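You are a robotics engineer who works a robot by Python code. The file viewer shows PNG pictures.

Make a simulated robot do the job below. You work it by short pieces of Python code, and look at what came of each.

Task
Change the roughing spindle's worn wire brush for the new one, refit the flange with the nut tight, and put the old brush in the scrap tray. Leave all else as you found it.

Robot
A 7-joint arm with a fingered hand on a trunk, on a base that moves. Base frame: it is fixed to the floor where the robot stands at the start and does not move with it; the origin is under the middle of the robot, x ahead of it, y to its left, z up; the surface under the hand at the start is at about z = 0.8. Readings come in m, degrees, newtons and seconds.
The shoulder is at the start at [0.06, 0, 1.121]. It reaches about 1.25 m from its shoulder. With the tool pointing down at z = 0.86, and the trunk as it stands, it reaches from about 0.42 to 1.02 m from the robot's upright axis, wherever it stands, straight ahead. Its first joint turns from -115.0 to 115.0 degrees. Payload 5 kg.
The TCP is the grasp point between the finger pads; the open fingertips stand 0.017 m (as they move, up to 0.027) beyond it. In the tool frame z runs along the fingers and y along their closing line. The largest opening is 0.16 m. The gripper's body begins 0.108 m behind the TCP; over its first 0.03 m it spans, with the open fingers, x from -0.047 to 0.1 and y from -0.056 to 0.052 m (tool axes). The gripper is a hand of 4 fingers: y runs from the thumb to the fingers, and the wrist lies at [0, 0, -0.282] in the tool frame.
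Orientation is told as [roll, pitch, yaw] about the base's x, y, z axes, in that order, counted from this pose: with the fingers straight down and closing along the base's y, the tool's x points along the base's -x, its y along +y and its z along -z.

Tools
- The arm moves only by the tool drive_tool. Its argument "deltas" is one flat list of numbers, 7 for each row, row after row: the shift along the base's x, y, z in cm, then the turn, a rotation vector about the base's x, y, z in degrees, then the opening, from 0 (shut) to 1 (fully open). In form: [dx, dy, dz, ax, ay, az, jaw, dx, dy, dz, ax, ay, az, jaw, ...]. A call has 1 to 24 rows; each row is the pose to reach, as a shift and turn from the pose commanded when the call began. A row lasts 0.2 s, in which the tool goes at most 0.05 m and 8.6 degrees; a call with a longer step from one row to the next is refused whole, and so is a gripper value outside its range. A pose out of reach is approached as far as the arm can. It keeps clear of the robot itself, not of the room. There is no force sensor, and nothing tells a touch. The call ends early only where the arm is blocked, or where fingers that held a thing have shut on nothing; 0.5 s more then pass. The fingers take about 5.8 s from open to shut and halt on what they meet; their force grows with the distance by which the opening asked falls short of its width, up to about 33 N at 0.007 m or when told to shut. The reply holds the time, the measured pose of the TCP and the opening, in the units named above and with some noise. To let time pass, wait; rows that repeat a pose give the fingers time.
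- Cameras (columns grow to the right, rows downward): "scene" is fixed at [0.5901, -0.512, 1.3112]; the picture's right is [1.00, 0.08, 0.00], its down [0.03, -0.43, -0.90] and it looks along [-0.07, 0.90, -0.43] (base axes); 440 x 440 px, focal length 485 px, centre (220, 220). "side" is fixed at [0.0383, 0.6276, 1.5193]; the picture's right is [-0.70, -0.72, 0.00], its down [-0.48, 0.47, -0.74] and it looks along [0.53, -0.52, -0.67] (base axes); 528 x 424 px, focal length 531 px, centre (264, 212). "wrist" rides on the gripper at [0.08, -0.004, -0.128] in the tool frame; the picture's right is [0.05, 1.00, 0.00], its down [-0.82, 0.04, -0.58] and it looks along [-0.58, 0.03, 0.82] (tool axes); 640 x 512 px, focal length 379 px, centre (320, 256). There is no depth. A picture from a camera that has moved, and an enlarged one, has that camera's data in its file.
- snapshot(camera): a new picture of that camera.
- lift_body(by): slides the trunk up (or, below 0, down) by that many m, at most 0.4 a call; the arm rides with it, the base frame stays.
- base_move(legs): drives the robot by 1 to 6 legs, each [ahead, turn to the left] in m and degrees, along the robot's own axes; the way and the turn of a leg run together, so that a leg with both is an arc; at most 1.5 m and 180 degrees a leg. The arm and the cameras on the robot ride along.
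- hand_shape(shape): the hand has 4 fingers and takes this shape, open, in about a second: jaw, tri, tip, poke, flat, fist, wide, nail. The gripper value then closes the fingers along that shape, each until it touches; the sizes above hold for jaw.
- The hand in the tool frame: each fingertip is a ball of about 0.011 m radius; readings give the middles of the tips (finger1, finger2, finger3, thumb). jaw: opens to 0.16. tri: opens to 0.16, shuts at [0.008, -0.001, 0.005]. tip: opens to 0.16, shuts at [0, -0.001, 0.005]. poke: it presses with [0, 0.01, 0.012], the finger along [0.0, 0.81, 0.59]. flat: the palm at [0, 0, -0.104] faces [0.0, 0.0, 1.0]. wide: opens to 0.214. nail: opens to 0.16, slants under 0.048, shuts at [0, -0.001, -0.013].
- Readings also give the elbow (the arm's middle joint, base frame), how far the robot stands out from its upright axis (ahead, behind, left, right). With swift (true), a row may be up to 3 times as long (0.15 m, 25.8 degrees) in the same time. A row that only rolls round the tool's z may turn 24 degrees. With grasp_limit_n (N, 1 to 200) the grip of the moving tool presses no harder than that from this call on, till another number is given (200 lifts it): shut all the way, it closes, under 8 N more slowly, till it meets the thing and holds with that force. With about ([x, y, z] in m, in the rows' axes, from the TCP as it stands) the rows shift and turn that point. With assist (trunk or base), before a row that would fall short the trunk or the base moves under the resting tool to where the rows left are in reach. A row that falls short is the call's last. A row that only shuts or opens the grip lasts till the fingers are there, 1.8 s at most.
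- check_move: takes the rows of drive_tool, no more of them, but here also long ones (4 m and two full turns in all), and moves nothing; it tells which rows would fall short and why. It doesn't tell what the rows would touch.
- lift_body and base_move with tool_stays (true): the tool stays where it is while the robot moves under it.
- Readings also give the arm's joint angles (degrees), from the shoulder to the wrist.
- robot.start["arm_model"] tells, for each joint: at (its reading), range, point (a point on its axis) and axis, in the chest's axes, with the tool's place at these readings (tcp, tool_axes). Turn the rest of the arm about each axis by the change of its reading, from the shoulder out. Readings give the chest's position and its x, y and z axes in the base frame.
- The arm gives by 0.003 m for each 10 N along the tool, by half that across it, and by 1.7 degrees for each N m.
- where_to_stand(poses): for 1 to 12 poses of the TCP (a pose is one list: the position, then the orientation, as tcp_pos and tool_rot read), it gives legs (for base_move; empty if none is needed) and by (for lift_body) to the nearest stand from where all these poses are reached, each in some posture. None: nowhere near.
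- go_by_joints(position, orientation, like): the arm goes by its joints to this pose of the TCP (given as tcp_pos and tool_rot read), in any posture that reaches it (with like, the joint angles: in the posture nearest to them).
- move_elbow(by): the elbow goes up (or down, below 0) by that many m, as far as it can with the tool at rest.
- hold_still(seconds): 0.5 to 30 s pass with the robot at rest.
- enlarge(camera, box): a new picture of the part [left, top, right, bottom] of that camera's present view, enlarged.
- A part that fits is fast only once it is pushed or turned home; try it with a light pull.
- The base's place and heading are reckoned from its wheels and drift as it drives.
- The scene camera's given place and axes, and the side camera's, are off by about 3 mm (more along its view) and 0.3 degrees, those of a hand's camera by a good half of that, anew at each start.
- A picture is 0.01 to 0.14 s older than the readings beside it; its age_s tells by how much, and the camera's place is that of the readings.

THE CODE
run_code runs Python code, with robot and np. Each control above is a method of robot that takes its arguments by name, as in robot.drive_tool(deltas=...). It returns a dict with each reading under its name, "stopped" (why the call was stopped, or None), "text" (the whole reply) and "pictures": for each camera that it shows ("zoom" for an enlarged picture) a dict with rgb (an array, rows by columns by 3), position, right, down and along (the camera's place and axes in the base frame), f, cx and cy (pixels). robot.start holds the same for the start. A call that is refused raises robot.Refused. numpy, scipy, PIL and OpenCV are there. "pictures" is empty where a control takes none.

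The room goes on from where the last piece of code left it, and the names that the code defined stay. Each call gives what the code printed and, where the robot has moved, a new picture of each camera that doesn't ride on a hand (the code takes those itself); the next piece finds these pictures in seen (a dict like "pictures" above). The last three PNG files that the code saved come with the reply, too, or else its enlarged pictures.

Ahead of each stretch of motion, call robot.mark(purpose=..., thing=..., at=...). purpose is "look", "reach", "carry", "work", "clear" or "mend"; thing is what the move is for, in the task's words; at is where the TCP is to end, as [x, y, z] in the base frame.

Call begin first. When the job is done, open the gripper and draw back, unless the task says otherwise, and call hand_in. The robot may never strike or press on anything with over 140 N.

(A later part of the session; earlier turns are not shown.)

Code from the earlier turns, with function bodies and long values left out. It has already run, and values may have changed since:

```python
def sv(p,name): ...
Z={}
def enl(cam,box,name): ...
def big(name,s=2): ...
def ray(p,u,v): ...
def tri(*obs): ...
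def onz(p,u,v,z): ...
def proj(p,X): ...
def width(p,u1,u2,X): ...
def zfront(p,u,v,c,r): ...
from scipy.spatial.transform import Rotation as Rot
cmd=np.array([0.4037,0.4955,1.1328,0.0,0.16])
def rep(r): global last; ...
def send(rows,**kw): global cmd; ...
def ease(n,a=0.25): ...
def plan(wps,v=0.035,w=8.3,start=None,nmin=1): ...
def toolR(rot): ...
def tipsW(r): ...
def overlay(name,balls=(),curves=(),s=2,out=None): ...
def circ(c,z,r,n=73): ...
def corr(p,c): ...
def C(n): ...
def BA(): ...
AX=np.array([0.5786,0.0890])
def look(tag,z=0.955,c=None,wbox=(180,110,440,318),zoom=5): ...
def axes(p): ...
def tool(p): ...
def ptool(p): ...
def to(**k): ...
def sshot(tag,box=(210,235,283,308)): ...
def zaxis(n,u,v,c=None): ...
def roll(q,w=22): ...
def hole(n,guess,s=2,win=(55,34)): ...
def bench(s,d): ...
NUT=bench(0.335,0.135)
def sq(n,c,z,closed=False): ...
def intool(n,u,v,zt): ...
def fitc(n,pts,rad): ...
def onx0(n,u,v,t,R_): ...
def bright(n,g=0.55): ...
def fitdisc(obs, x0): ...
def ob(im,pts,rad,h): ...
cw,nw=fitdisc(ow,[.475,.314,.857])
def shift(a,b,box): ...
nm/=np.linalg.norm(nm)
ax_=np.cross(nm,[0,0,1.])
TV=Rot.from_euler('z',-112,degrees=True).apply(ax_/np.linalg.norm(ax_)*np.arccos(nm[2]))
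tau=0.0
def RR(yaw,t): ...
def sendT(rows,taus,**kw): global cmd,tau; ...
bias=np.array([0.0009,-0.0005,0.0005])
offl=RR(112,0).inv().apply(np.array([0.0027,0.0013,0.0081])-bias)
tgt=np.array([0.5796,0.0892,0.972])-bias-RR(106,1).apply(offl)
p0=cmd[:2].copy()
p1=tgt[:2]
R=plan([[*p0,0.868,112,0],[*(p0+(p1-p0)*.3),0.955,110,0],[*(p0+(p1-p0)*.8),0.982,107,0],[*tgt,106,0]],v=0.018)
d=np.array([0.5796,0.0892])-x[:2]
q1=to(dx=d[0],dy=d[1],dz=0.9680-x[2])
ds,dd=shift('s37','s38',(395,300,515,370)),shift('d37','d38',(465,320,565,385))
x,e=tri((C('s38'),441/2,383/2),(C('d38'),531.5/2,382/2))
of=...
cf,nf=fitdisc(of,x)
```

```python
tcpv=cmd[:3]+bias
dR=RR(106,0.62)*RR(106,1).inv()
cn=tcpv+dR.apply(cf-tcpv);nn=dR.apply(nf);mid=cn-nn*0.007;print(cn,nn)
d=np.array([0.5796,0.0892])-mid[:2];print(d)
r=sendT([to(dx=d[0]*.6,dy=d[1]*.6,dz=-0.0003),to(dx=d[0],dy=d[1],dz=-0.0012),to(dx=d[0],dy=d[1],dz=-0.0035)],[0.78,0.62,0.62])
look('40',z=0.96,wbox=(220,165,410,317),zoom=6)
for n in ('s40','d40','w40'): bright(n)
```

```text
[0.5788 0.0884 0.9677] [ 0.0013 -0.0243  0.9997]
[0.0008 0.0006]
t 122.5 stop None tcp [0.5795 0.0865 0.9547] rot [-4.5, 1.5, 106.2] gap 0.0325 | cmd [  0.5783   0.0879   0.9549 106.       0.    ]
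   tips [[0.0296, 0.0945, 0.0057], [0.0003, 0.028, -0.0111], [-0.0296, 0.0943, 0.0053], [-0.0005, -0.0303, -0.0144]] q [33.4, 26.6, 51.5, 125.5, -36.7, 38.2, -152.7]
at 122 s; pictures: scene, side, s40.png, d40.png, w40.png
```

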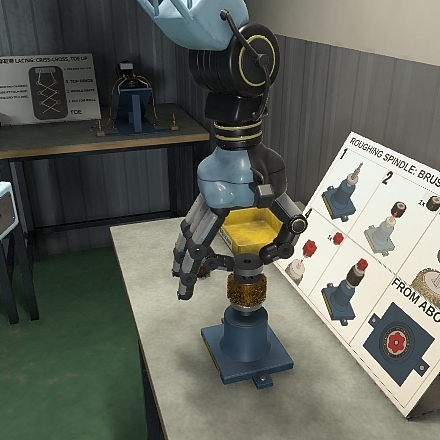

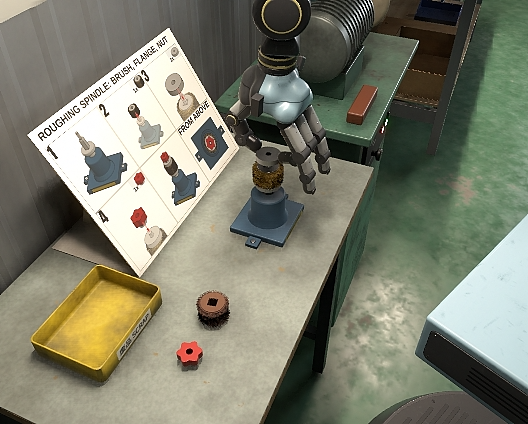

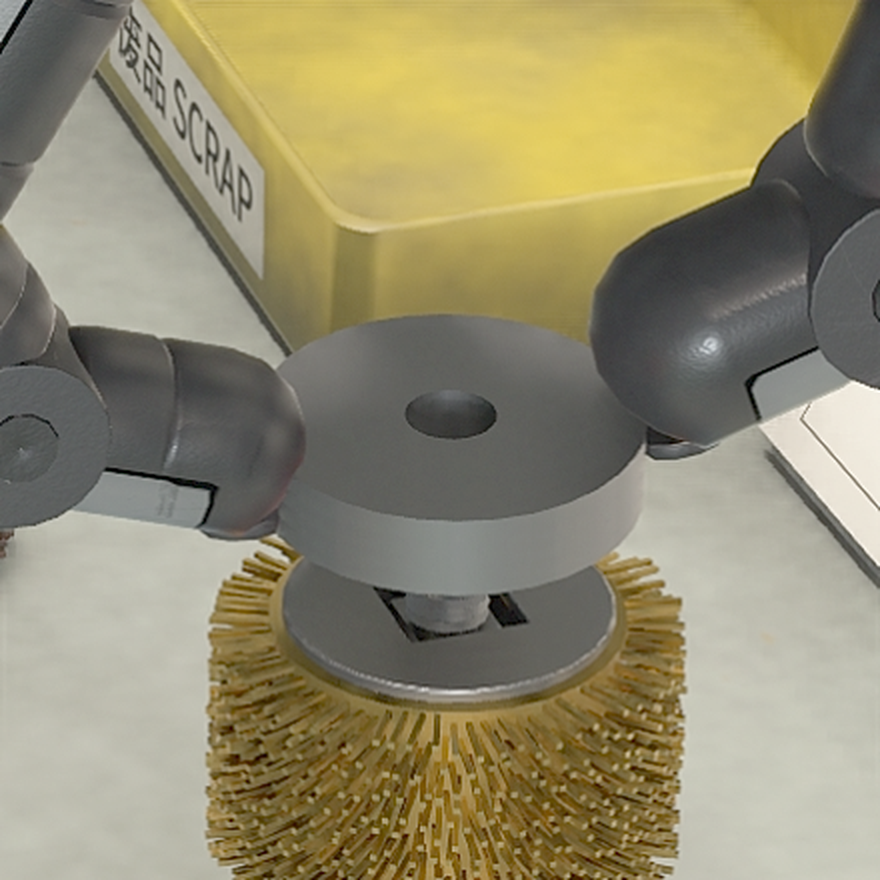

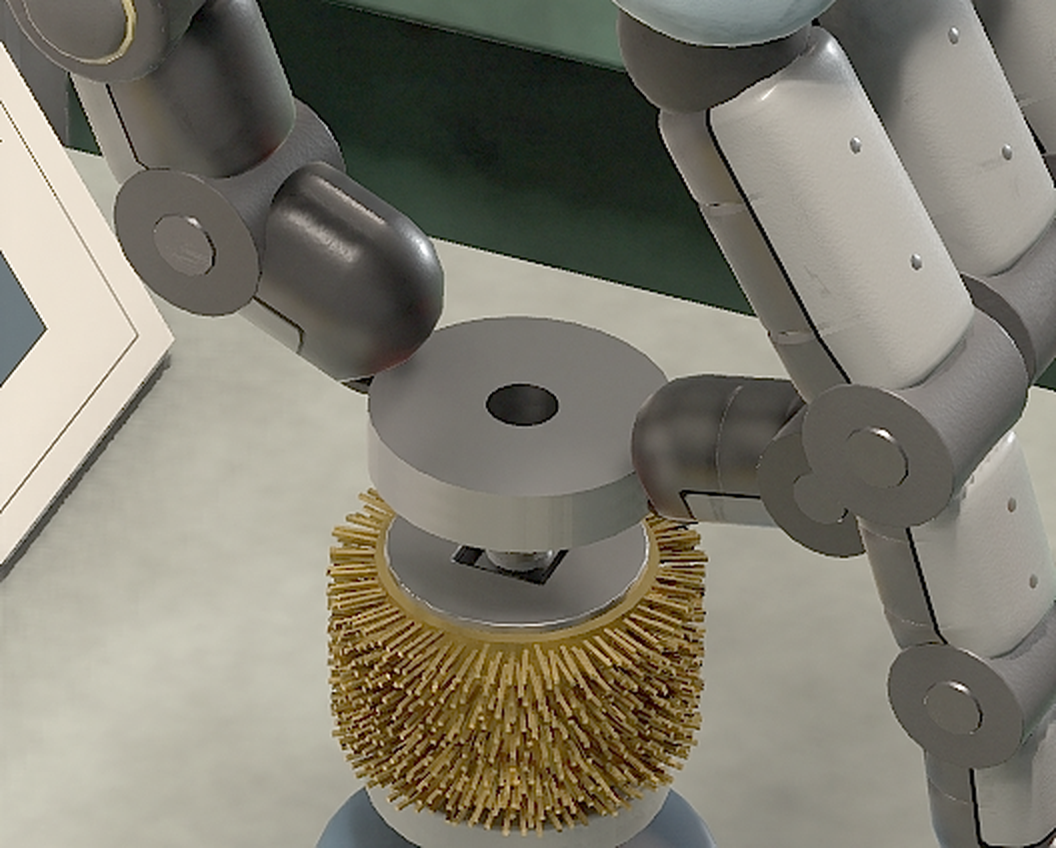

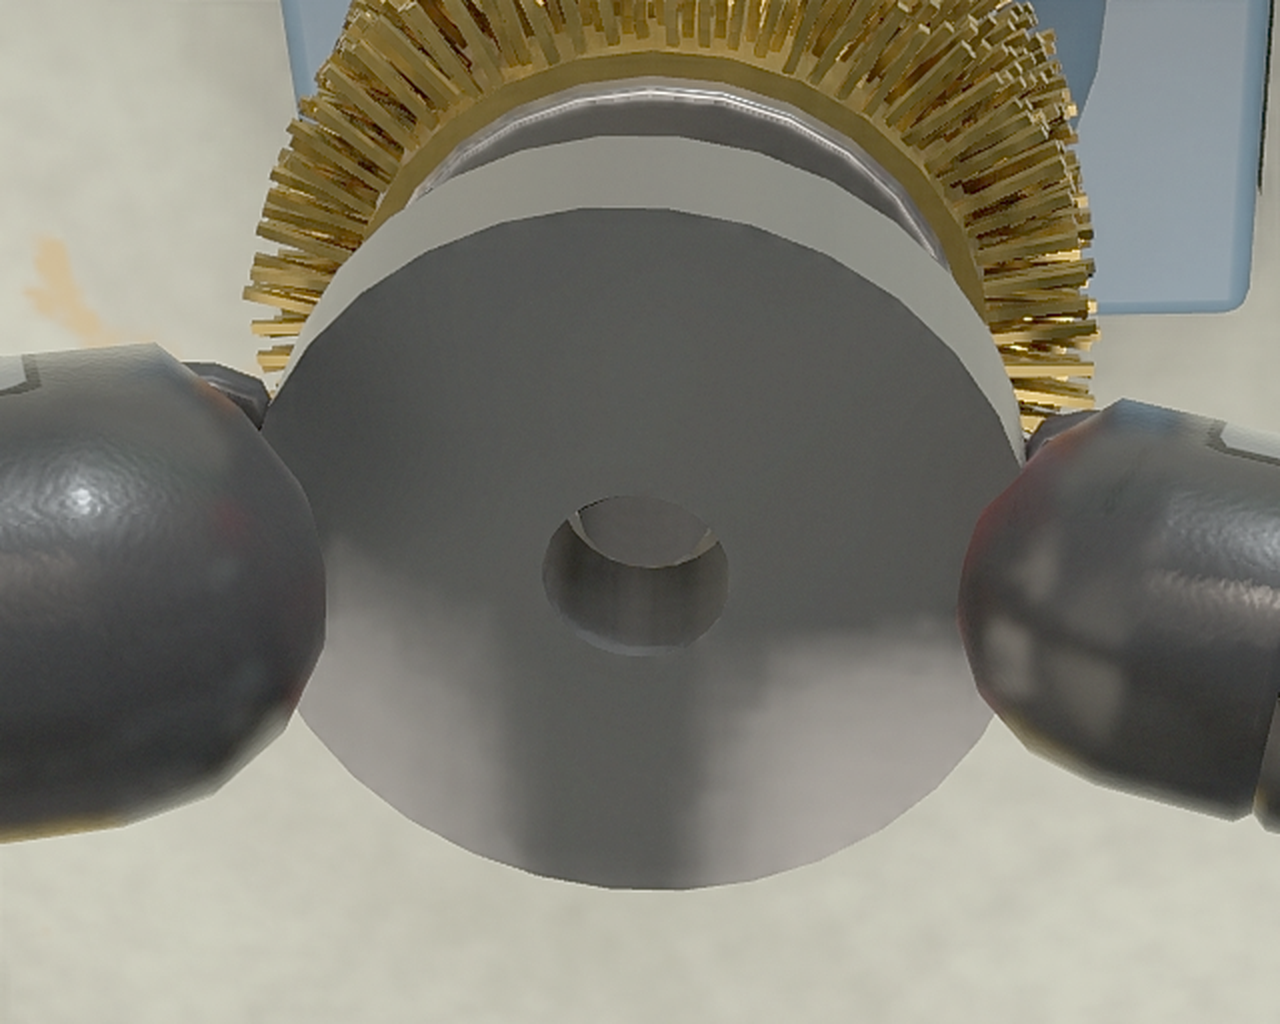

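```python
x,e=tri((C('s40'),451/2,414/2),(C('d40'),522.5/2,404.5/2));print(x,e)
r=sendT(plan([to(dz=0.9465-x[2])],v=0.004),0.62)
look('41',z=0.945,wbox=(220,165,410,317),zoom=6)
for n in ('s41','d41','w41'): bright(n)
```

```text
[0.5795 0.0889 0.9632] [0.0001, 0.0001]
t 123.8 stop None tcp [0.5789 0.0863 0.9385] rot [-4.5, 1.6, 106.2] gap 0.0324 | cmd [  0.5783   0.0879   0.9382 106.       0.    ]
   tips [[0.0296, 0.0945, 0.0057], [-0.001, 0.0262, -0.011], [-0.0296, 0.0943, 0.0053], [-0.0005, -0.0303, -0.0144]] q [31.7, 27.8, 49.5, 126.0, -38.9, 36.7, -150.8]
at 124 s; pictures: scene, side, s41.png, d41.png, w41.png
```

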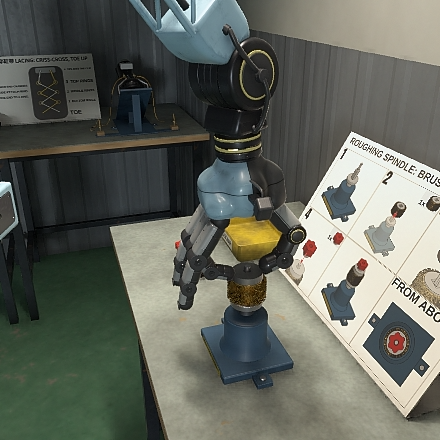

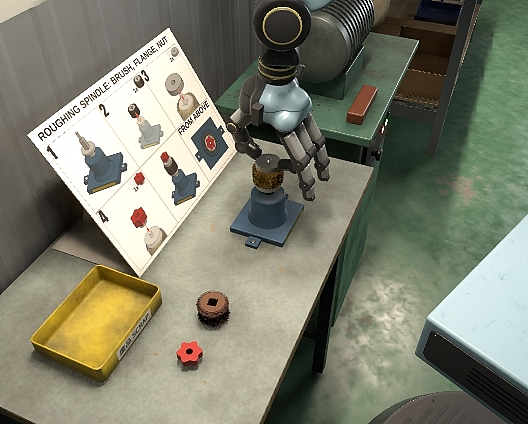

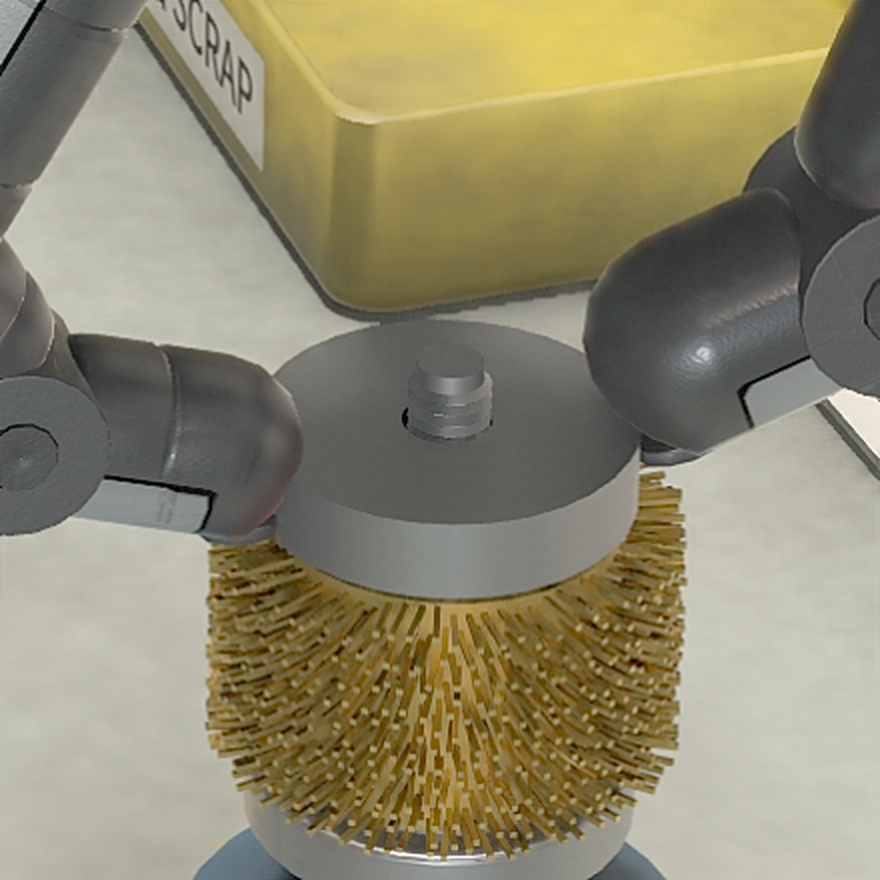

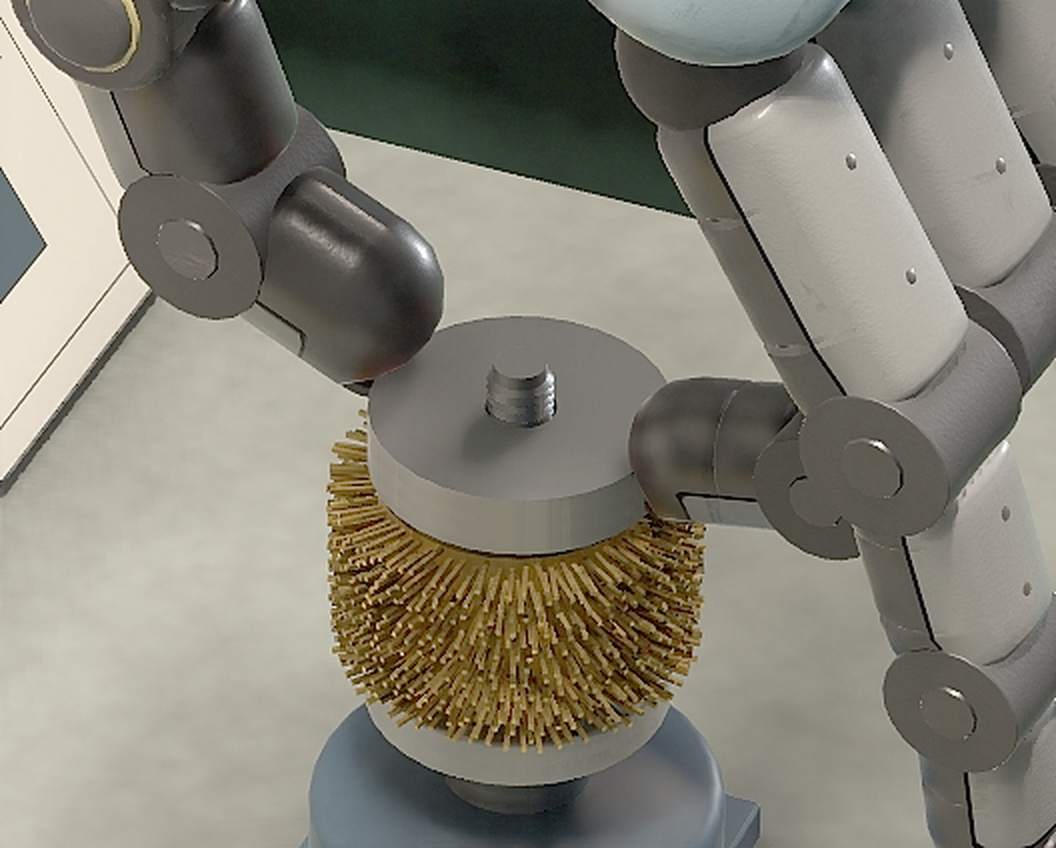

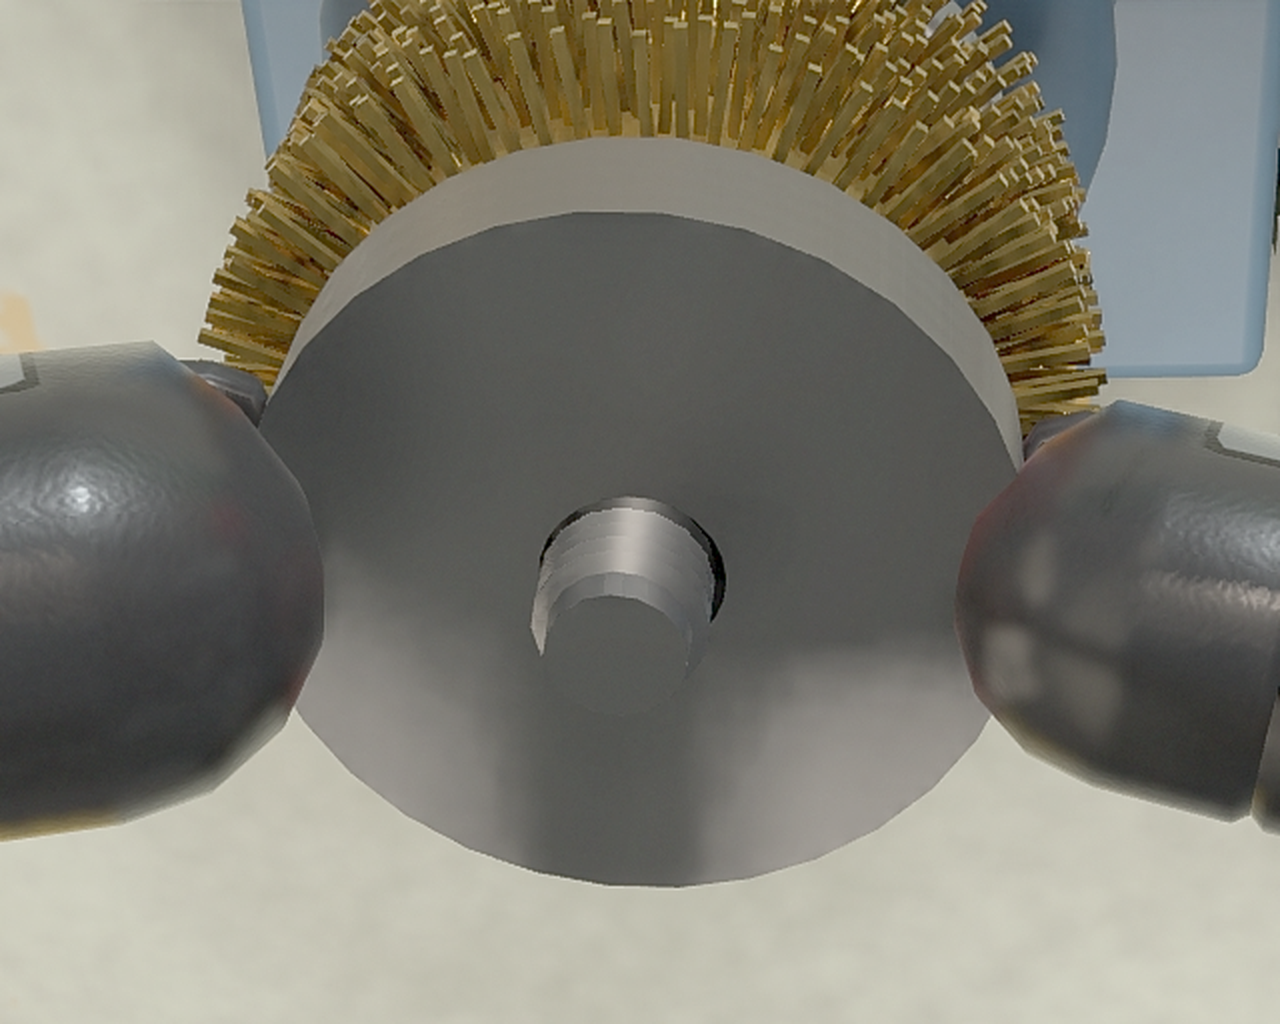

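```python
nv=onz(C('s32'),330/2,334/2,0.8228);print(nv)
c0=onz(C('w31'),614/2,701/2,0.8228+.003)
print([round(float(np.degrees(np.arctan2(*(onz(C('w31'),u/2,v/2,0.8228+.003)-c0)[1::-1]))%60),1) for u,v in ((617,608),(612,786))])
NUT2=NUT+nv[:2]-np.array([0.4391,0.3945])+[-0.0002,0.0004];print(NUT2)
robot.mark(purpose='clear',thing='flange',at=[*AX,0.995])
r=sendT([to(g=0.046)],0.62)
R=plan([to(z=0.968),to(z=0.995,dx=-0.008,dy=0.018)],v=0.02)
r=sendT(R,0.62*np.clip(1-(R[:,2]-0.95)/0.045,0,1).round(6));print(tau)
robot.mark(purpose='reach',thing='nut',at=[*NUT2,0.8206])
rep(robot.hand_shape(shape='tip'));cmd[4]=0.16
p0=cmd[:2].copy()
R=plan([[*(p0+(NUT2-p0)*.3),0.985,108,.05],[*(p0+(NUT2-p0)*.9),0.9,112,.05],[*NUT2,0.855,112,.05],[*NUT2,0.8215,112,.05]],v=0.026);R[:,4]=0.05;print(len(R))
r=send(R,grasp_limit_n=200)
look('42',z=0.815,c=NUT2)
```

```text
[0.4388 0.394  0.8228]
[52.9, 53.2]
[0.4381 0.3935]
t 125.4 stop None tcp [0.579  0.0864 0.9381] rot [-4.4, 1.5, 106.2] gap 0.0475 | cmd [  0.5783   0.0879   0.9382 106.       0.046 ]
   tips [[0.0292, 0.1201, -0.0102], [0.0004, 0.0341, -0.0118], [-0.0295, 0.1208, -0.0111], [0.0004, -0.0357, -0.0141]] q [31.7, 27.9, 49.5, 126.0, -38.9, 36.7, -150.8]
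t 126.7 stop None tcp [0.5726 0.105  0.9946] rot [0.2, 0.2, 105.9] gap 0.0474 | cmd [  0.5703   0.1059   0.995  106.       0.046 ]
   tips [[0.0299, 0.123, -0.0122], [0.0004, 0.0341, -0.0118], [-0.0297, 0.1247, -0.0155], [0.0004, -0.0357, -0.0141]] q [35.1, 25.8, 56.3, 121.5, -29.6, 47.7, -156.6]
0.0
t 127.6 stop None tcp [0.5725 0.1053 0.995 ] rot [0.2, 0.2, 106.0] gap 0.158 | cmd [  0.5703   0.1059   0.995  106.       0.046 ]
   tips [[0.0299, 0.123, -0.0122], [0.0004, 0.0878, 0.007], [-0.0297, 0.1247, -0.0155], [-0.0003, -0.0887, 0.0048]] q [35.1, 25.8, 56.4, 121.4, -29.5, 47.8, -156.6]
16
t 131.3 stop None tcp [0.4398 0.3927 0.8214] rot [0.2, 0.0, 112.1] gap 0.0495 | cmd [  0.4381   0.3935   0.8215 112.       0.05  ]
   tips [[0.0299, 0.1242, -0.0153], [0.0002, 0.0345, 0.0071], [-0.0297, 0.1247, -0.0155], [-0.0005, -0.0384, 0.0035]] q [-13.5, 42.2, 39.7, 121.2, -49.1, 34.4, -113.2]
at 131 s; pictures: scene, side, s42.png, d42.png, w42.png
```

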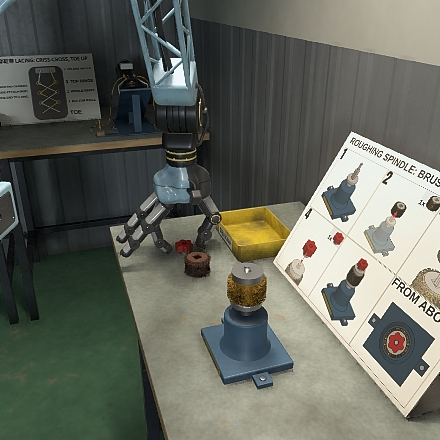

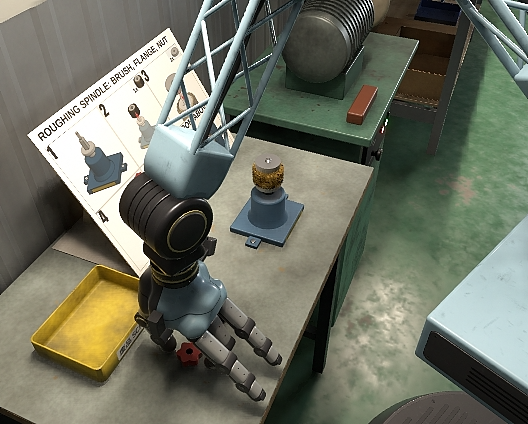

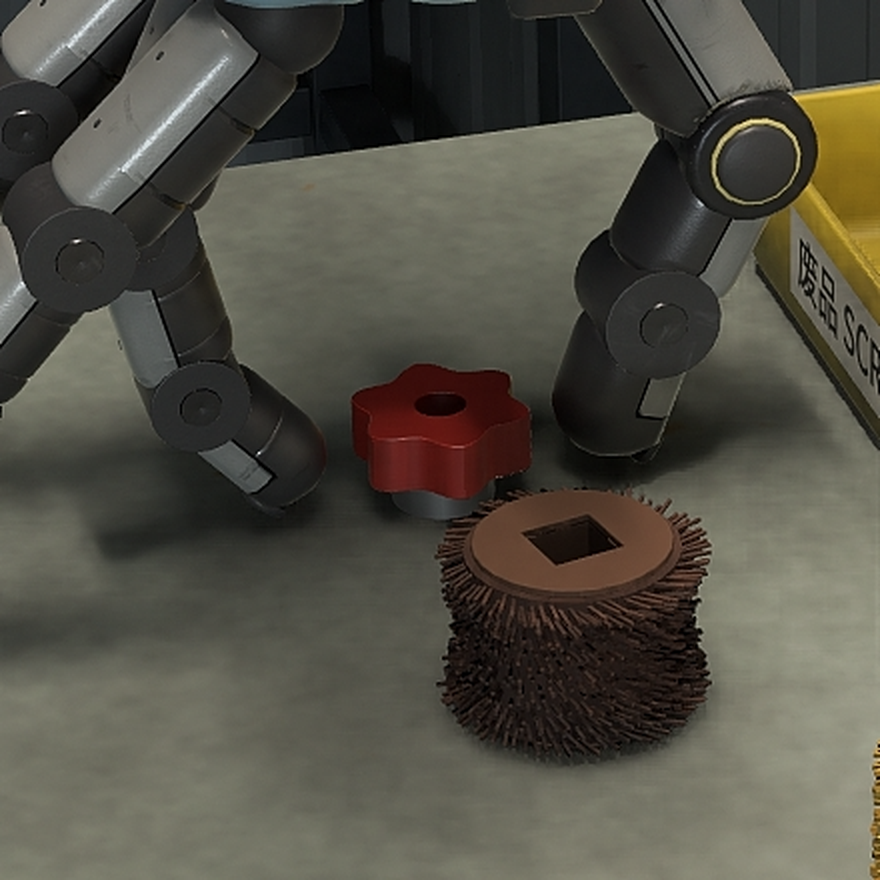

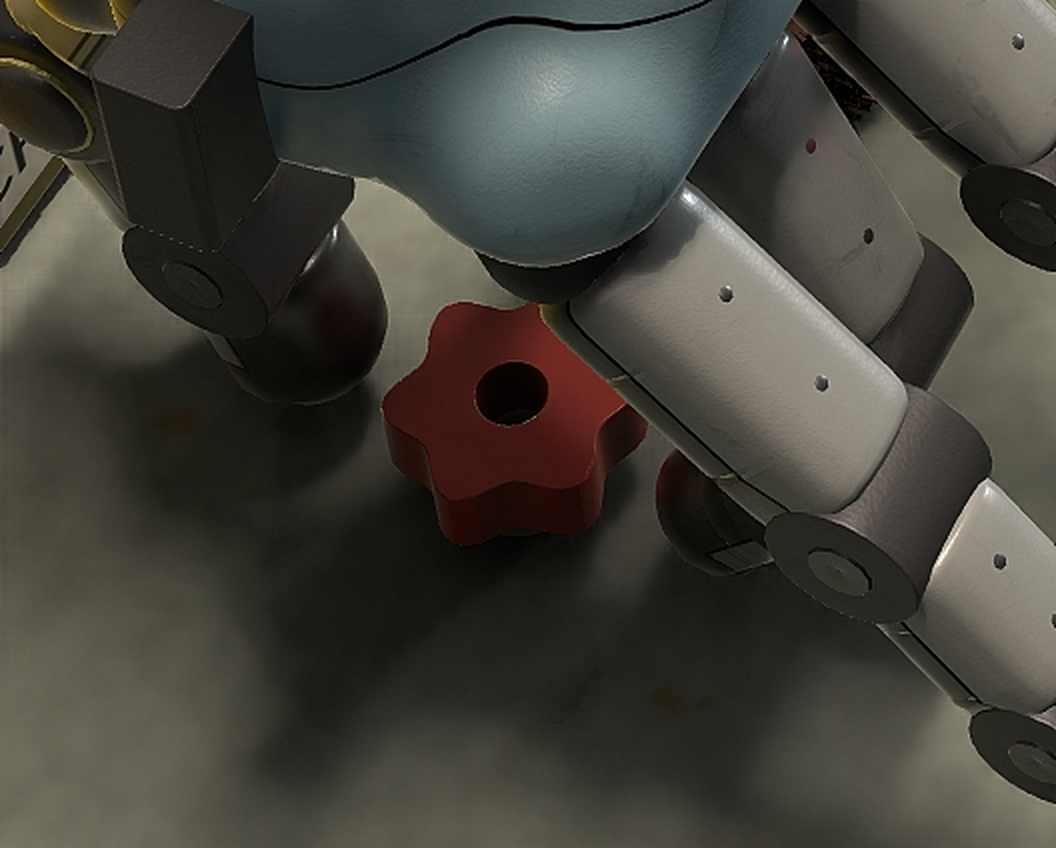

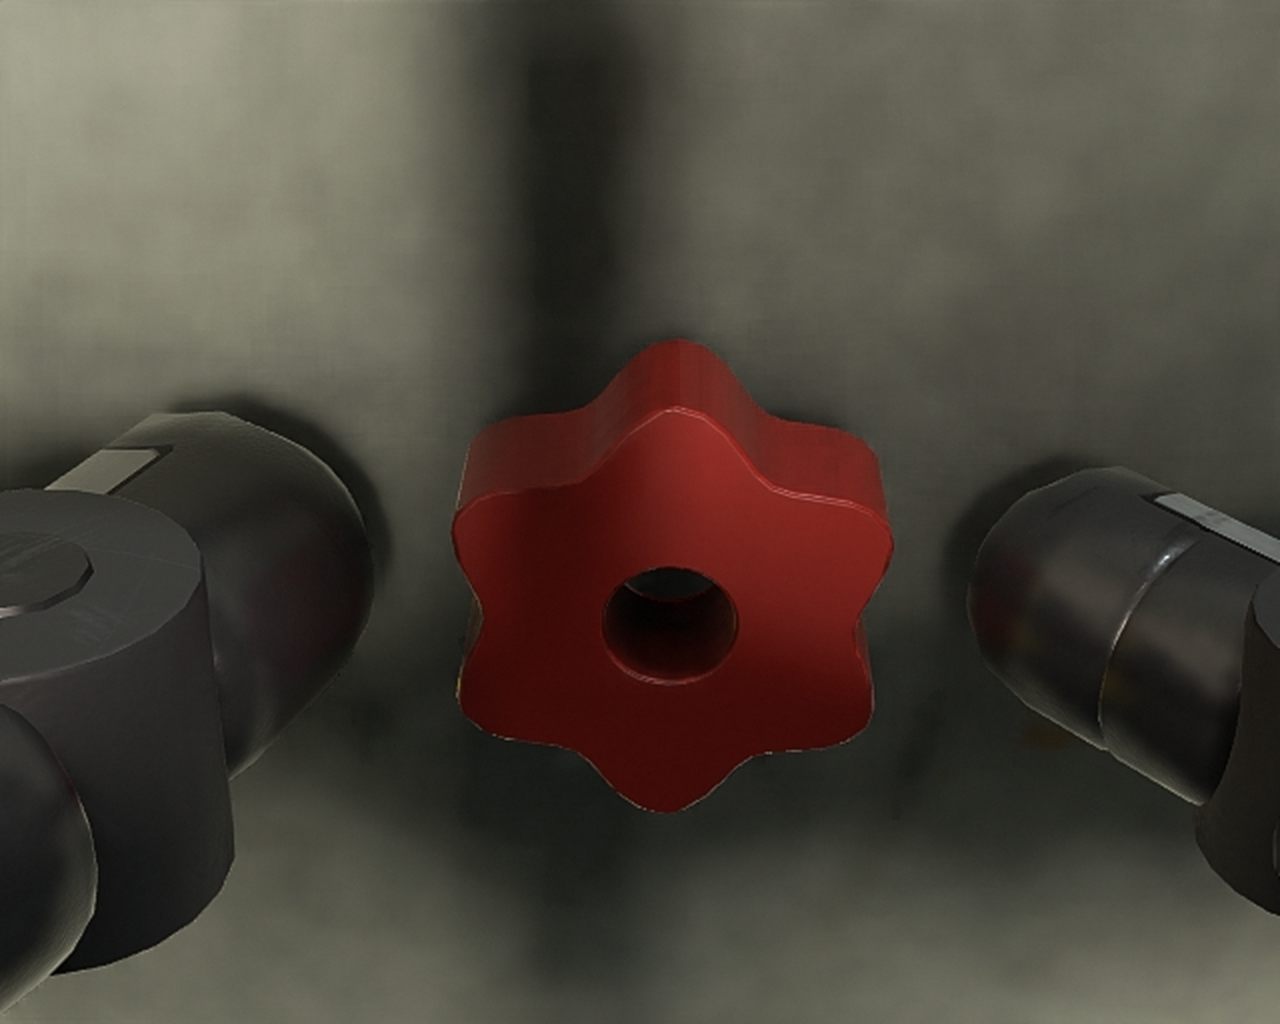

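```python
r=send([to(z=0.8207,g=0.045),to(z=0.8207,g=0.02)])
look('43',z=0.815,c=NUT2)
```

```text
t 133.2 stop None tcp [0.4394 0.3939 0.8198] rot [0.2, 0.0, 112.1] gap 0.0287 | cmd [  0.4381   0.3935   0.8207 112.       0.02  ]
   tips [[0.0301, 0.1132, -0.0054], [-0.0004, 0.0234, 0.005], [-0.0297, 0.113, -0.0047], [-0.0007, -0.0256, 0.003]] q [-13.6, 42.2, 39.5, 121.3, -49.3, 34.2, -113.1]
at 133 s; pictures: scene, side, s43.png, d43.png, w43.png
```

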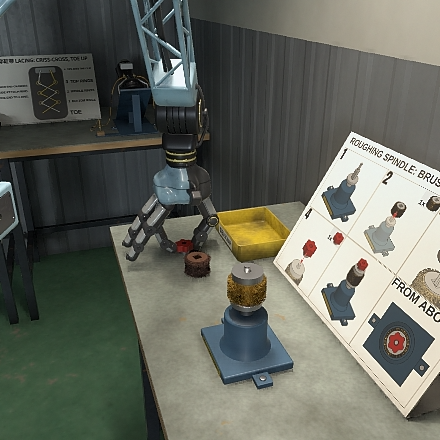

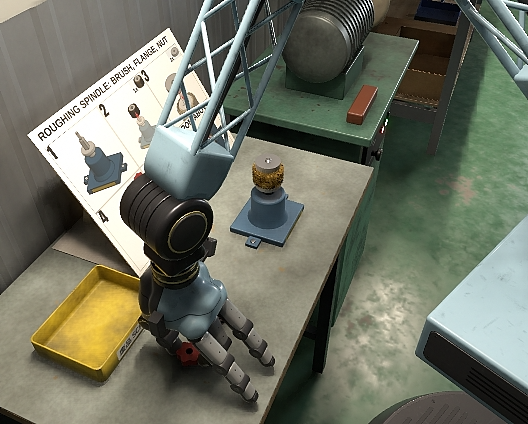

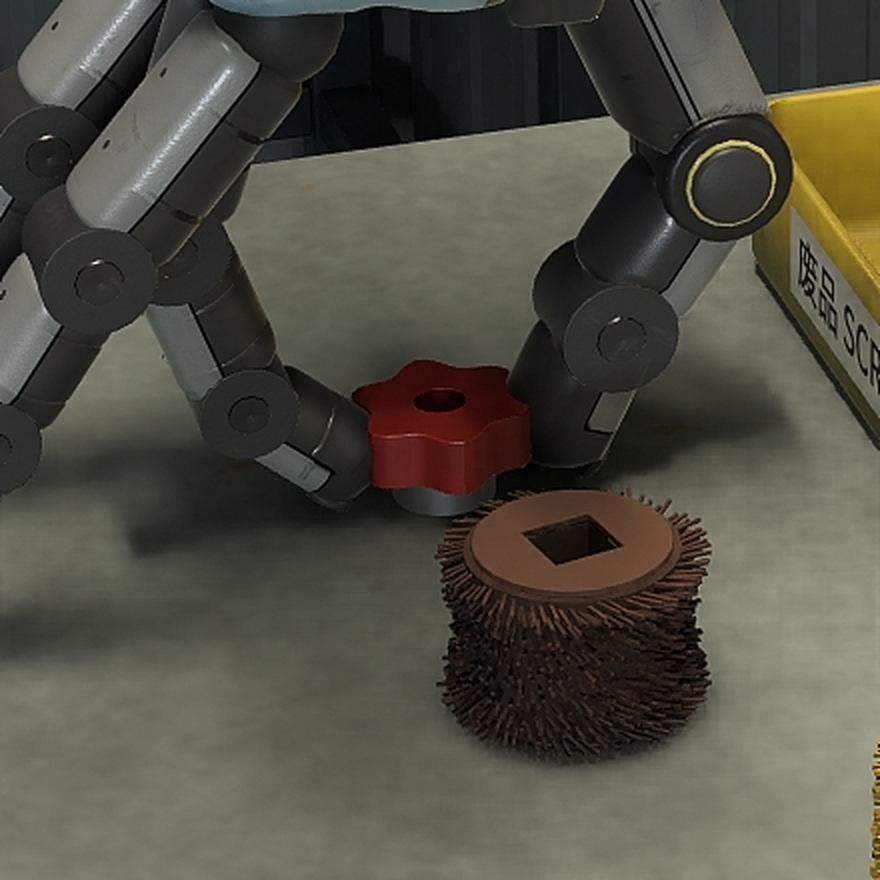

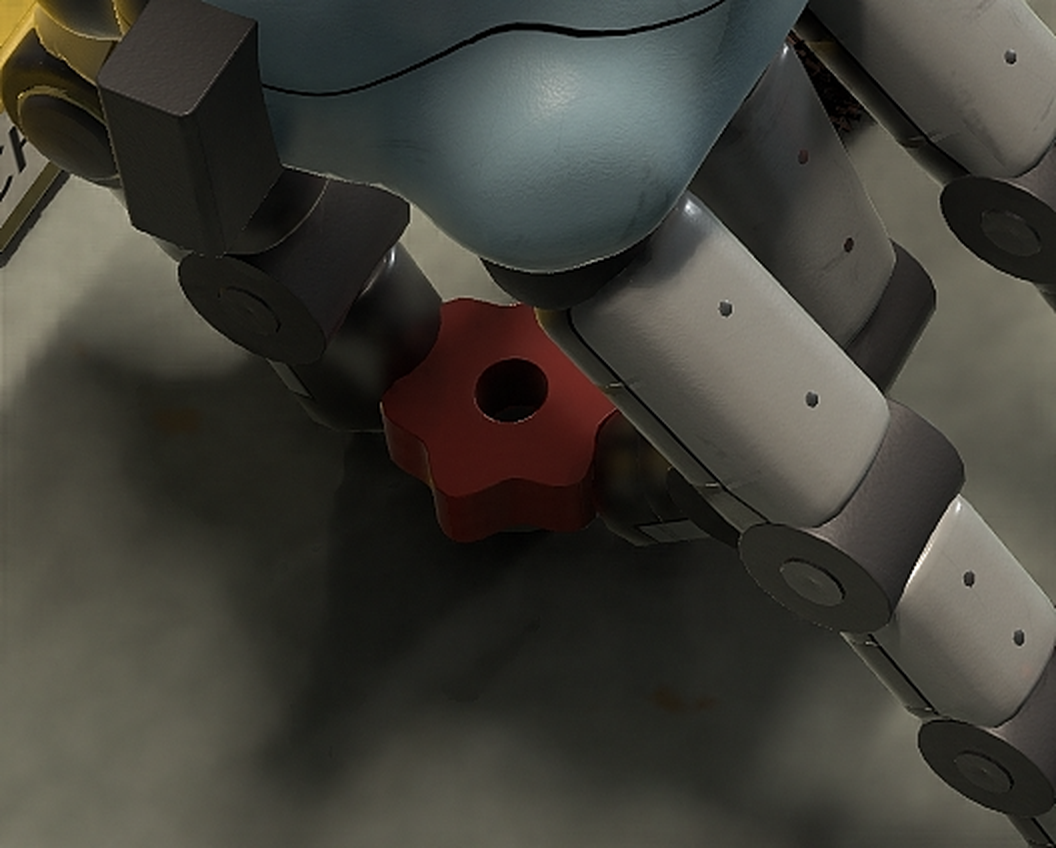

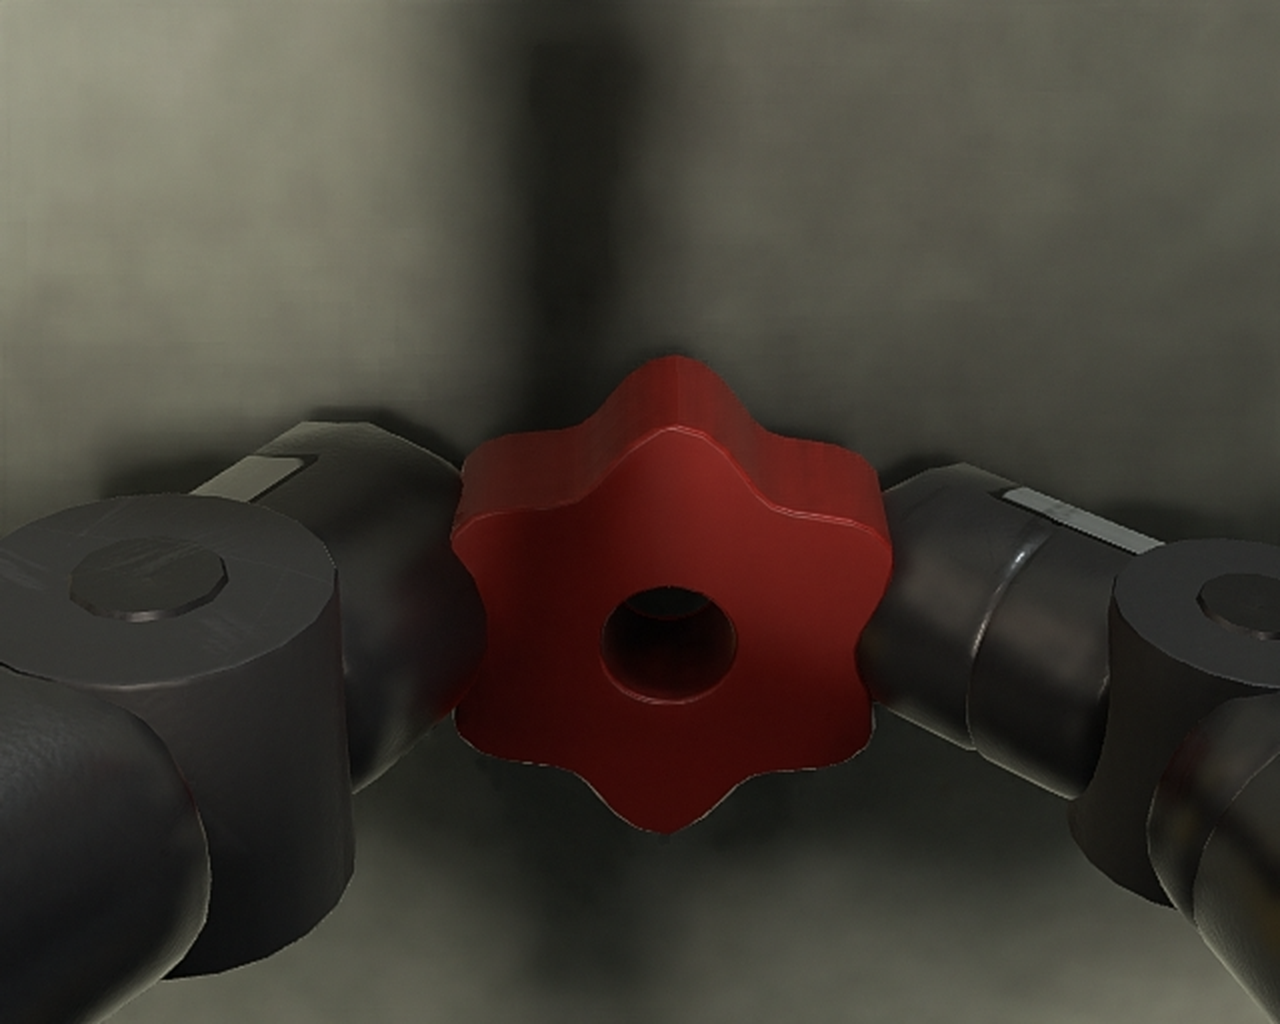

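```python
robot.mark(purpose='carry',thing='nut',at=[*AX,0.972])
p0=cmd[:2].copy()
R=plan([[*p0,0.85,112,.02],[*(p0+(AX-p0)*.2),0.92,112,.02],[*(p0+(AX-p0)*.8),0.997,112,.02],[*AX,0.984,112,.02],[*AX,0.977,112,.02]],v=0.03)
r=send(R)
look('44');ptool(Z['w44'])
```

```text
t 137.1 stop None tcp [0.5799 0.0889 0.977 ] rot [0.1, -0.1, 112.1] gap 0.0287 | cmd [  0.5786   0.089    0.977  112.       0.02  ]
   tips [[0.0291, 0.0999, 0.0031], [-0.0004, 0.0234, 0.005], [-0.0303, 0.0985, 0.0039], [-0.0007, -0.0256, 0.003]] q [37.0, 28.7, 56.8, 121.5, -33.2, 47.0, -161.7]
tool [0.5788 0.0879 0.978 ] [  0.2138  -0.0802 112.0368] cmd [  0.5786   0.089    0.977  112.       0.02  ]
at 137 s; pictures: scene, side, s44.png, d44.png, w44.png
```

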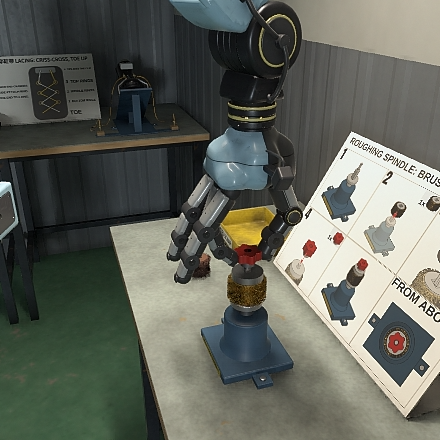

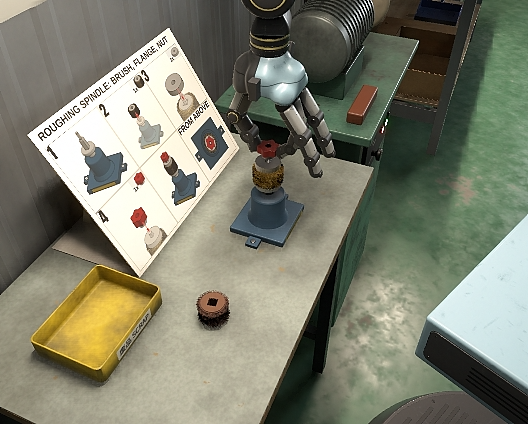

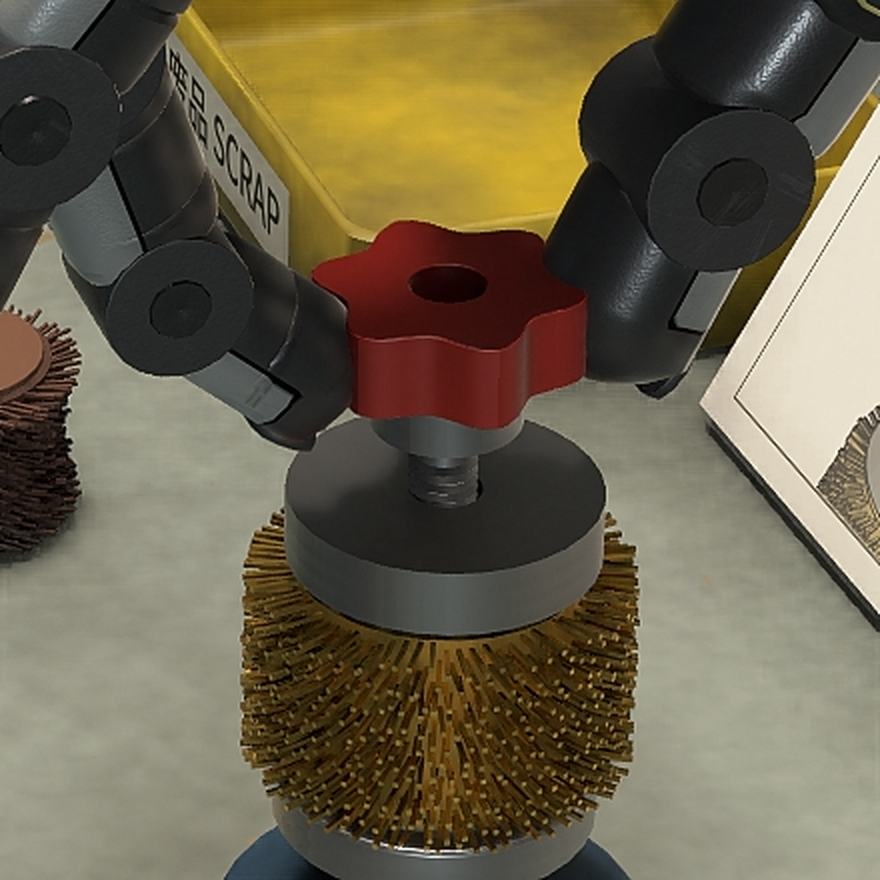

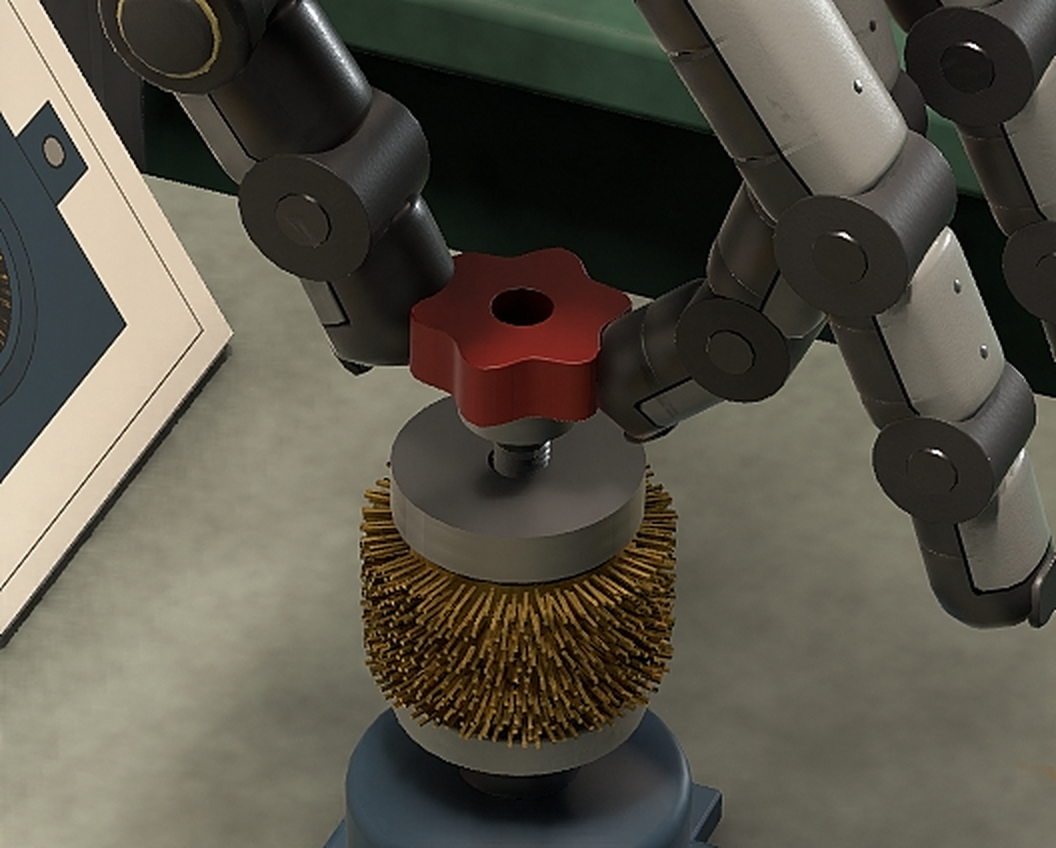

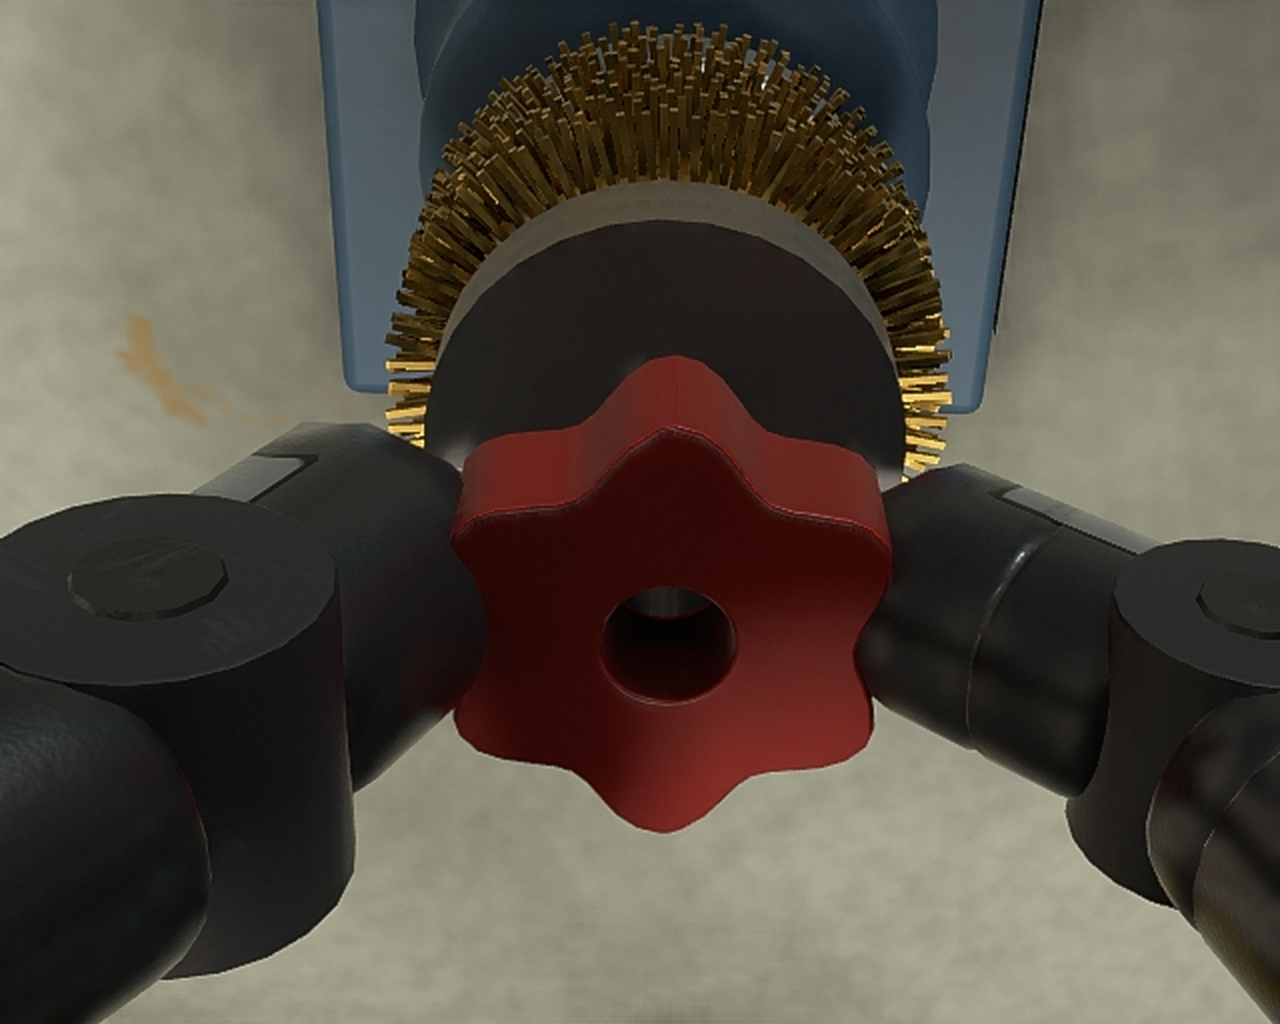

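```python
x,e=tri((C('s44'),448.5/2,283.5/2),(C('d44'),522.5/2,306.5/2));print(x,e);hole('s44',None)
d=np.clip(np.array([0.5797,0.0891])-x[:2],-.001,.001)
r=send(plan([to(dx=d[0],dy=d[1],dz=0.9728-x[2])],v=0.003))
look('45');hole('s45',None)
robot.mark(purpose='work',thing='nut',at=[*AX,0.966])
r=roll(to(yaw=-248,dz=-0.0015),w=18)
look('46');hole('s46',None)
```

```text
[0.5798 0.0892 0.9809] [0.0001, 0.0001]
s44 448 286 0.99 [0.5798 0.089  0.9806]
t 137.9 stop None tcp [0.5797 0.0891 0.9712] rot [0.1, 0.0, 112.1] gap 0.0287 | cmd [  0.5785   0.0889   0.9689 112.       0.02  ]
   tips [[0.0291, 0.0999, 0.0031], [-0.0004, 0.0234, 0.005], [-0.0303, 0.0985, 0.0039], [-0.0007, -0.0256, 0.003]] q [36.4, 29.2, 56.1, 121.7, -34.0, 46.5, -161.1]
s45 447 322 0.99 [0.5798 0.089  0.9748]
t 142.8 stop None tcp [0.5795 0.0886 0.9711] rot [0.1, 0.0, 112.0] gap 0.0287 | cmd [   0.5785    0.0889    0.9674 -248.        0.02  ]
   tips [[0.0291, 0.0999, 0.0031], [-0.0004, 0.0234, 0.005], [-0.0303, 0.0985, 0.0039], [-0.0007, -0.0256, 0.003]] q [-32.4, 20.6, -26.5, 121.8, 14.0, 40.6, 154.7]
s46 447 331 0.99 [0.5798 0.089  0.9734]
at 143 s; pictures: scene, side, s46.png, d46.png, w46.png
```

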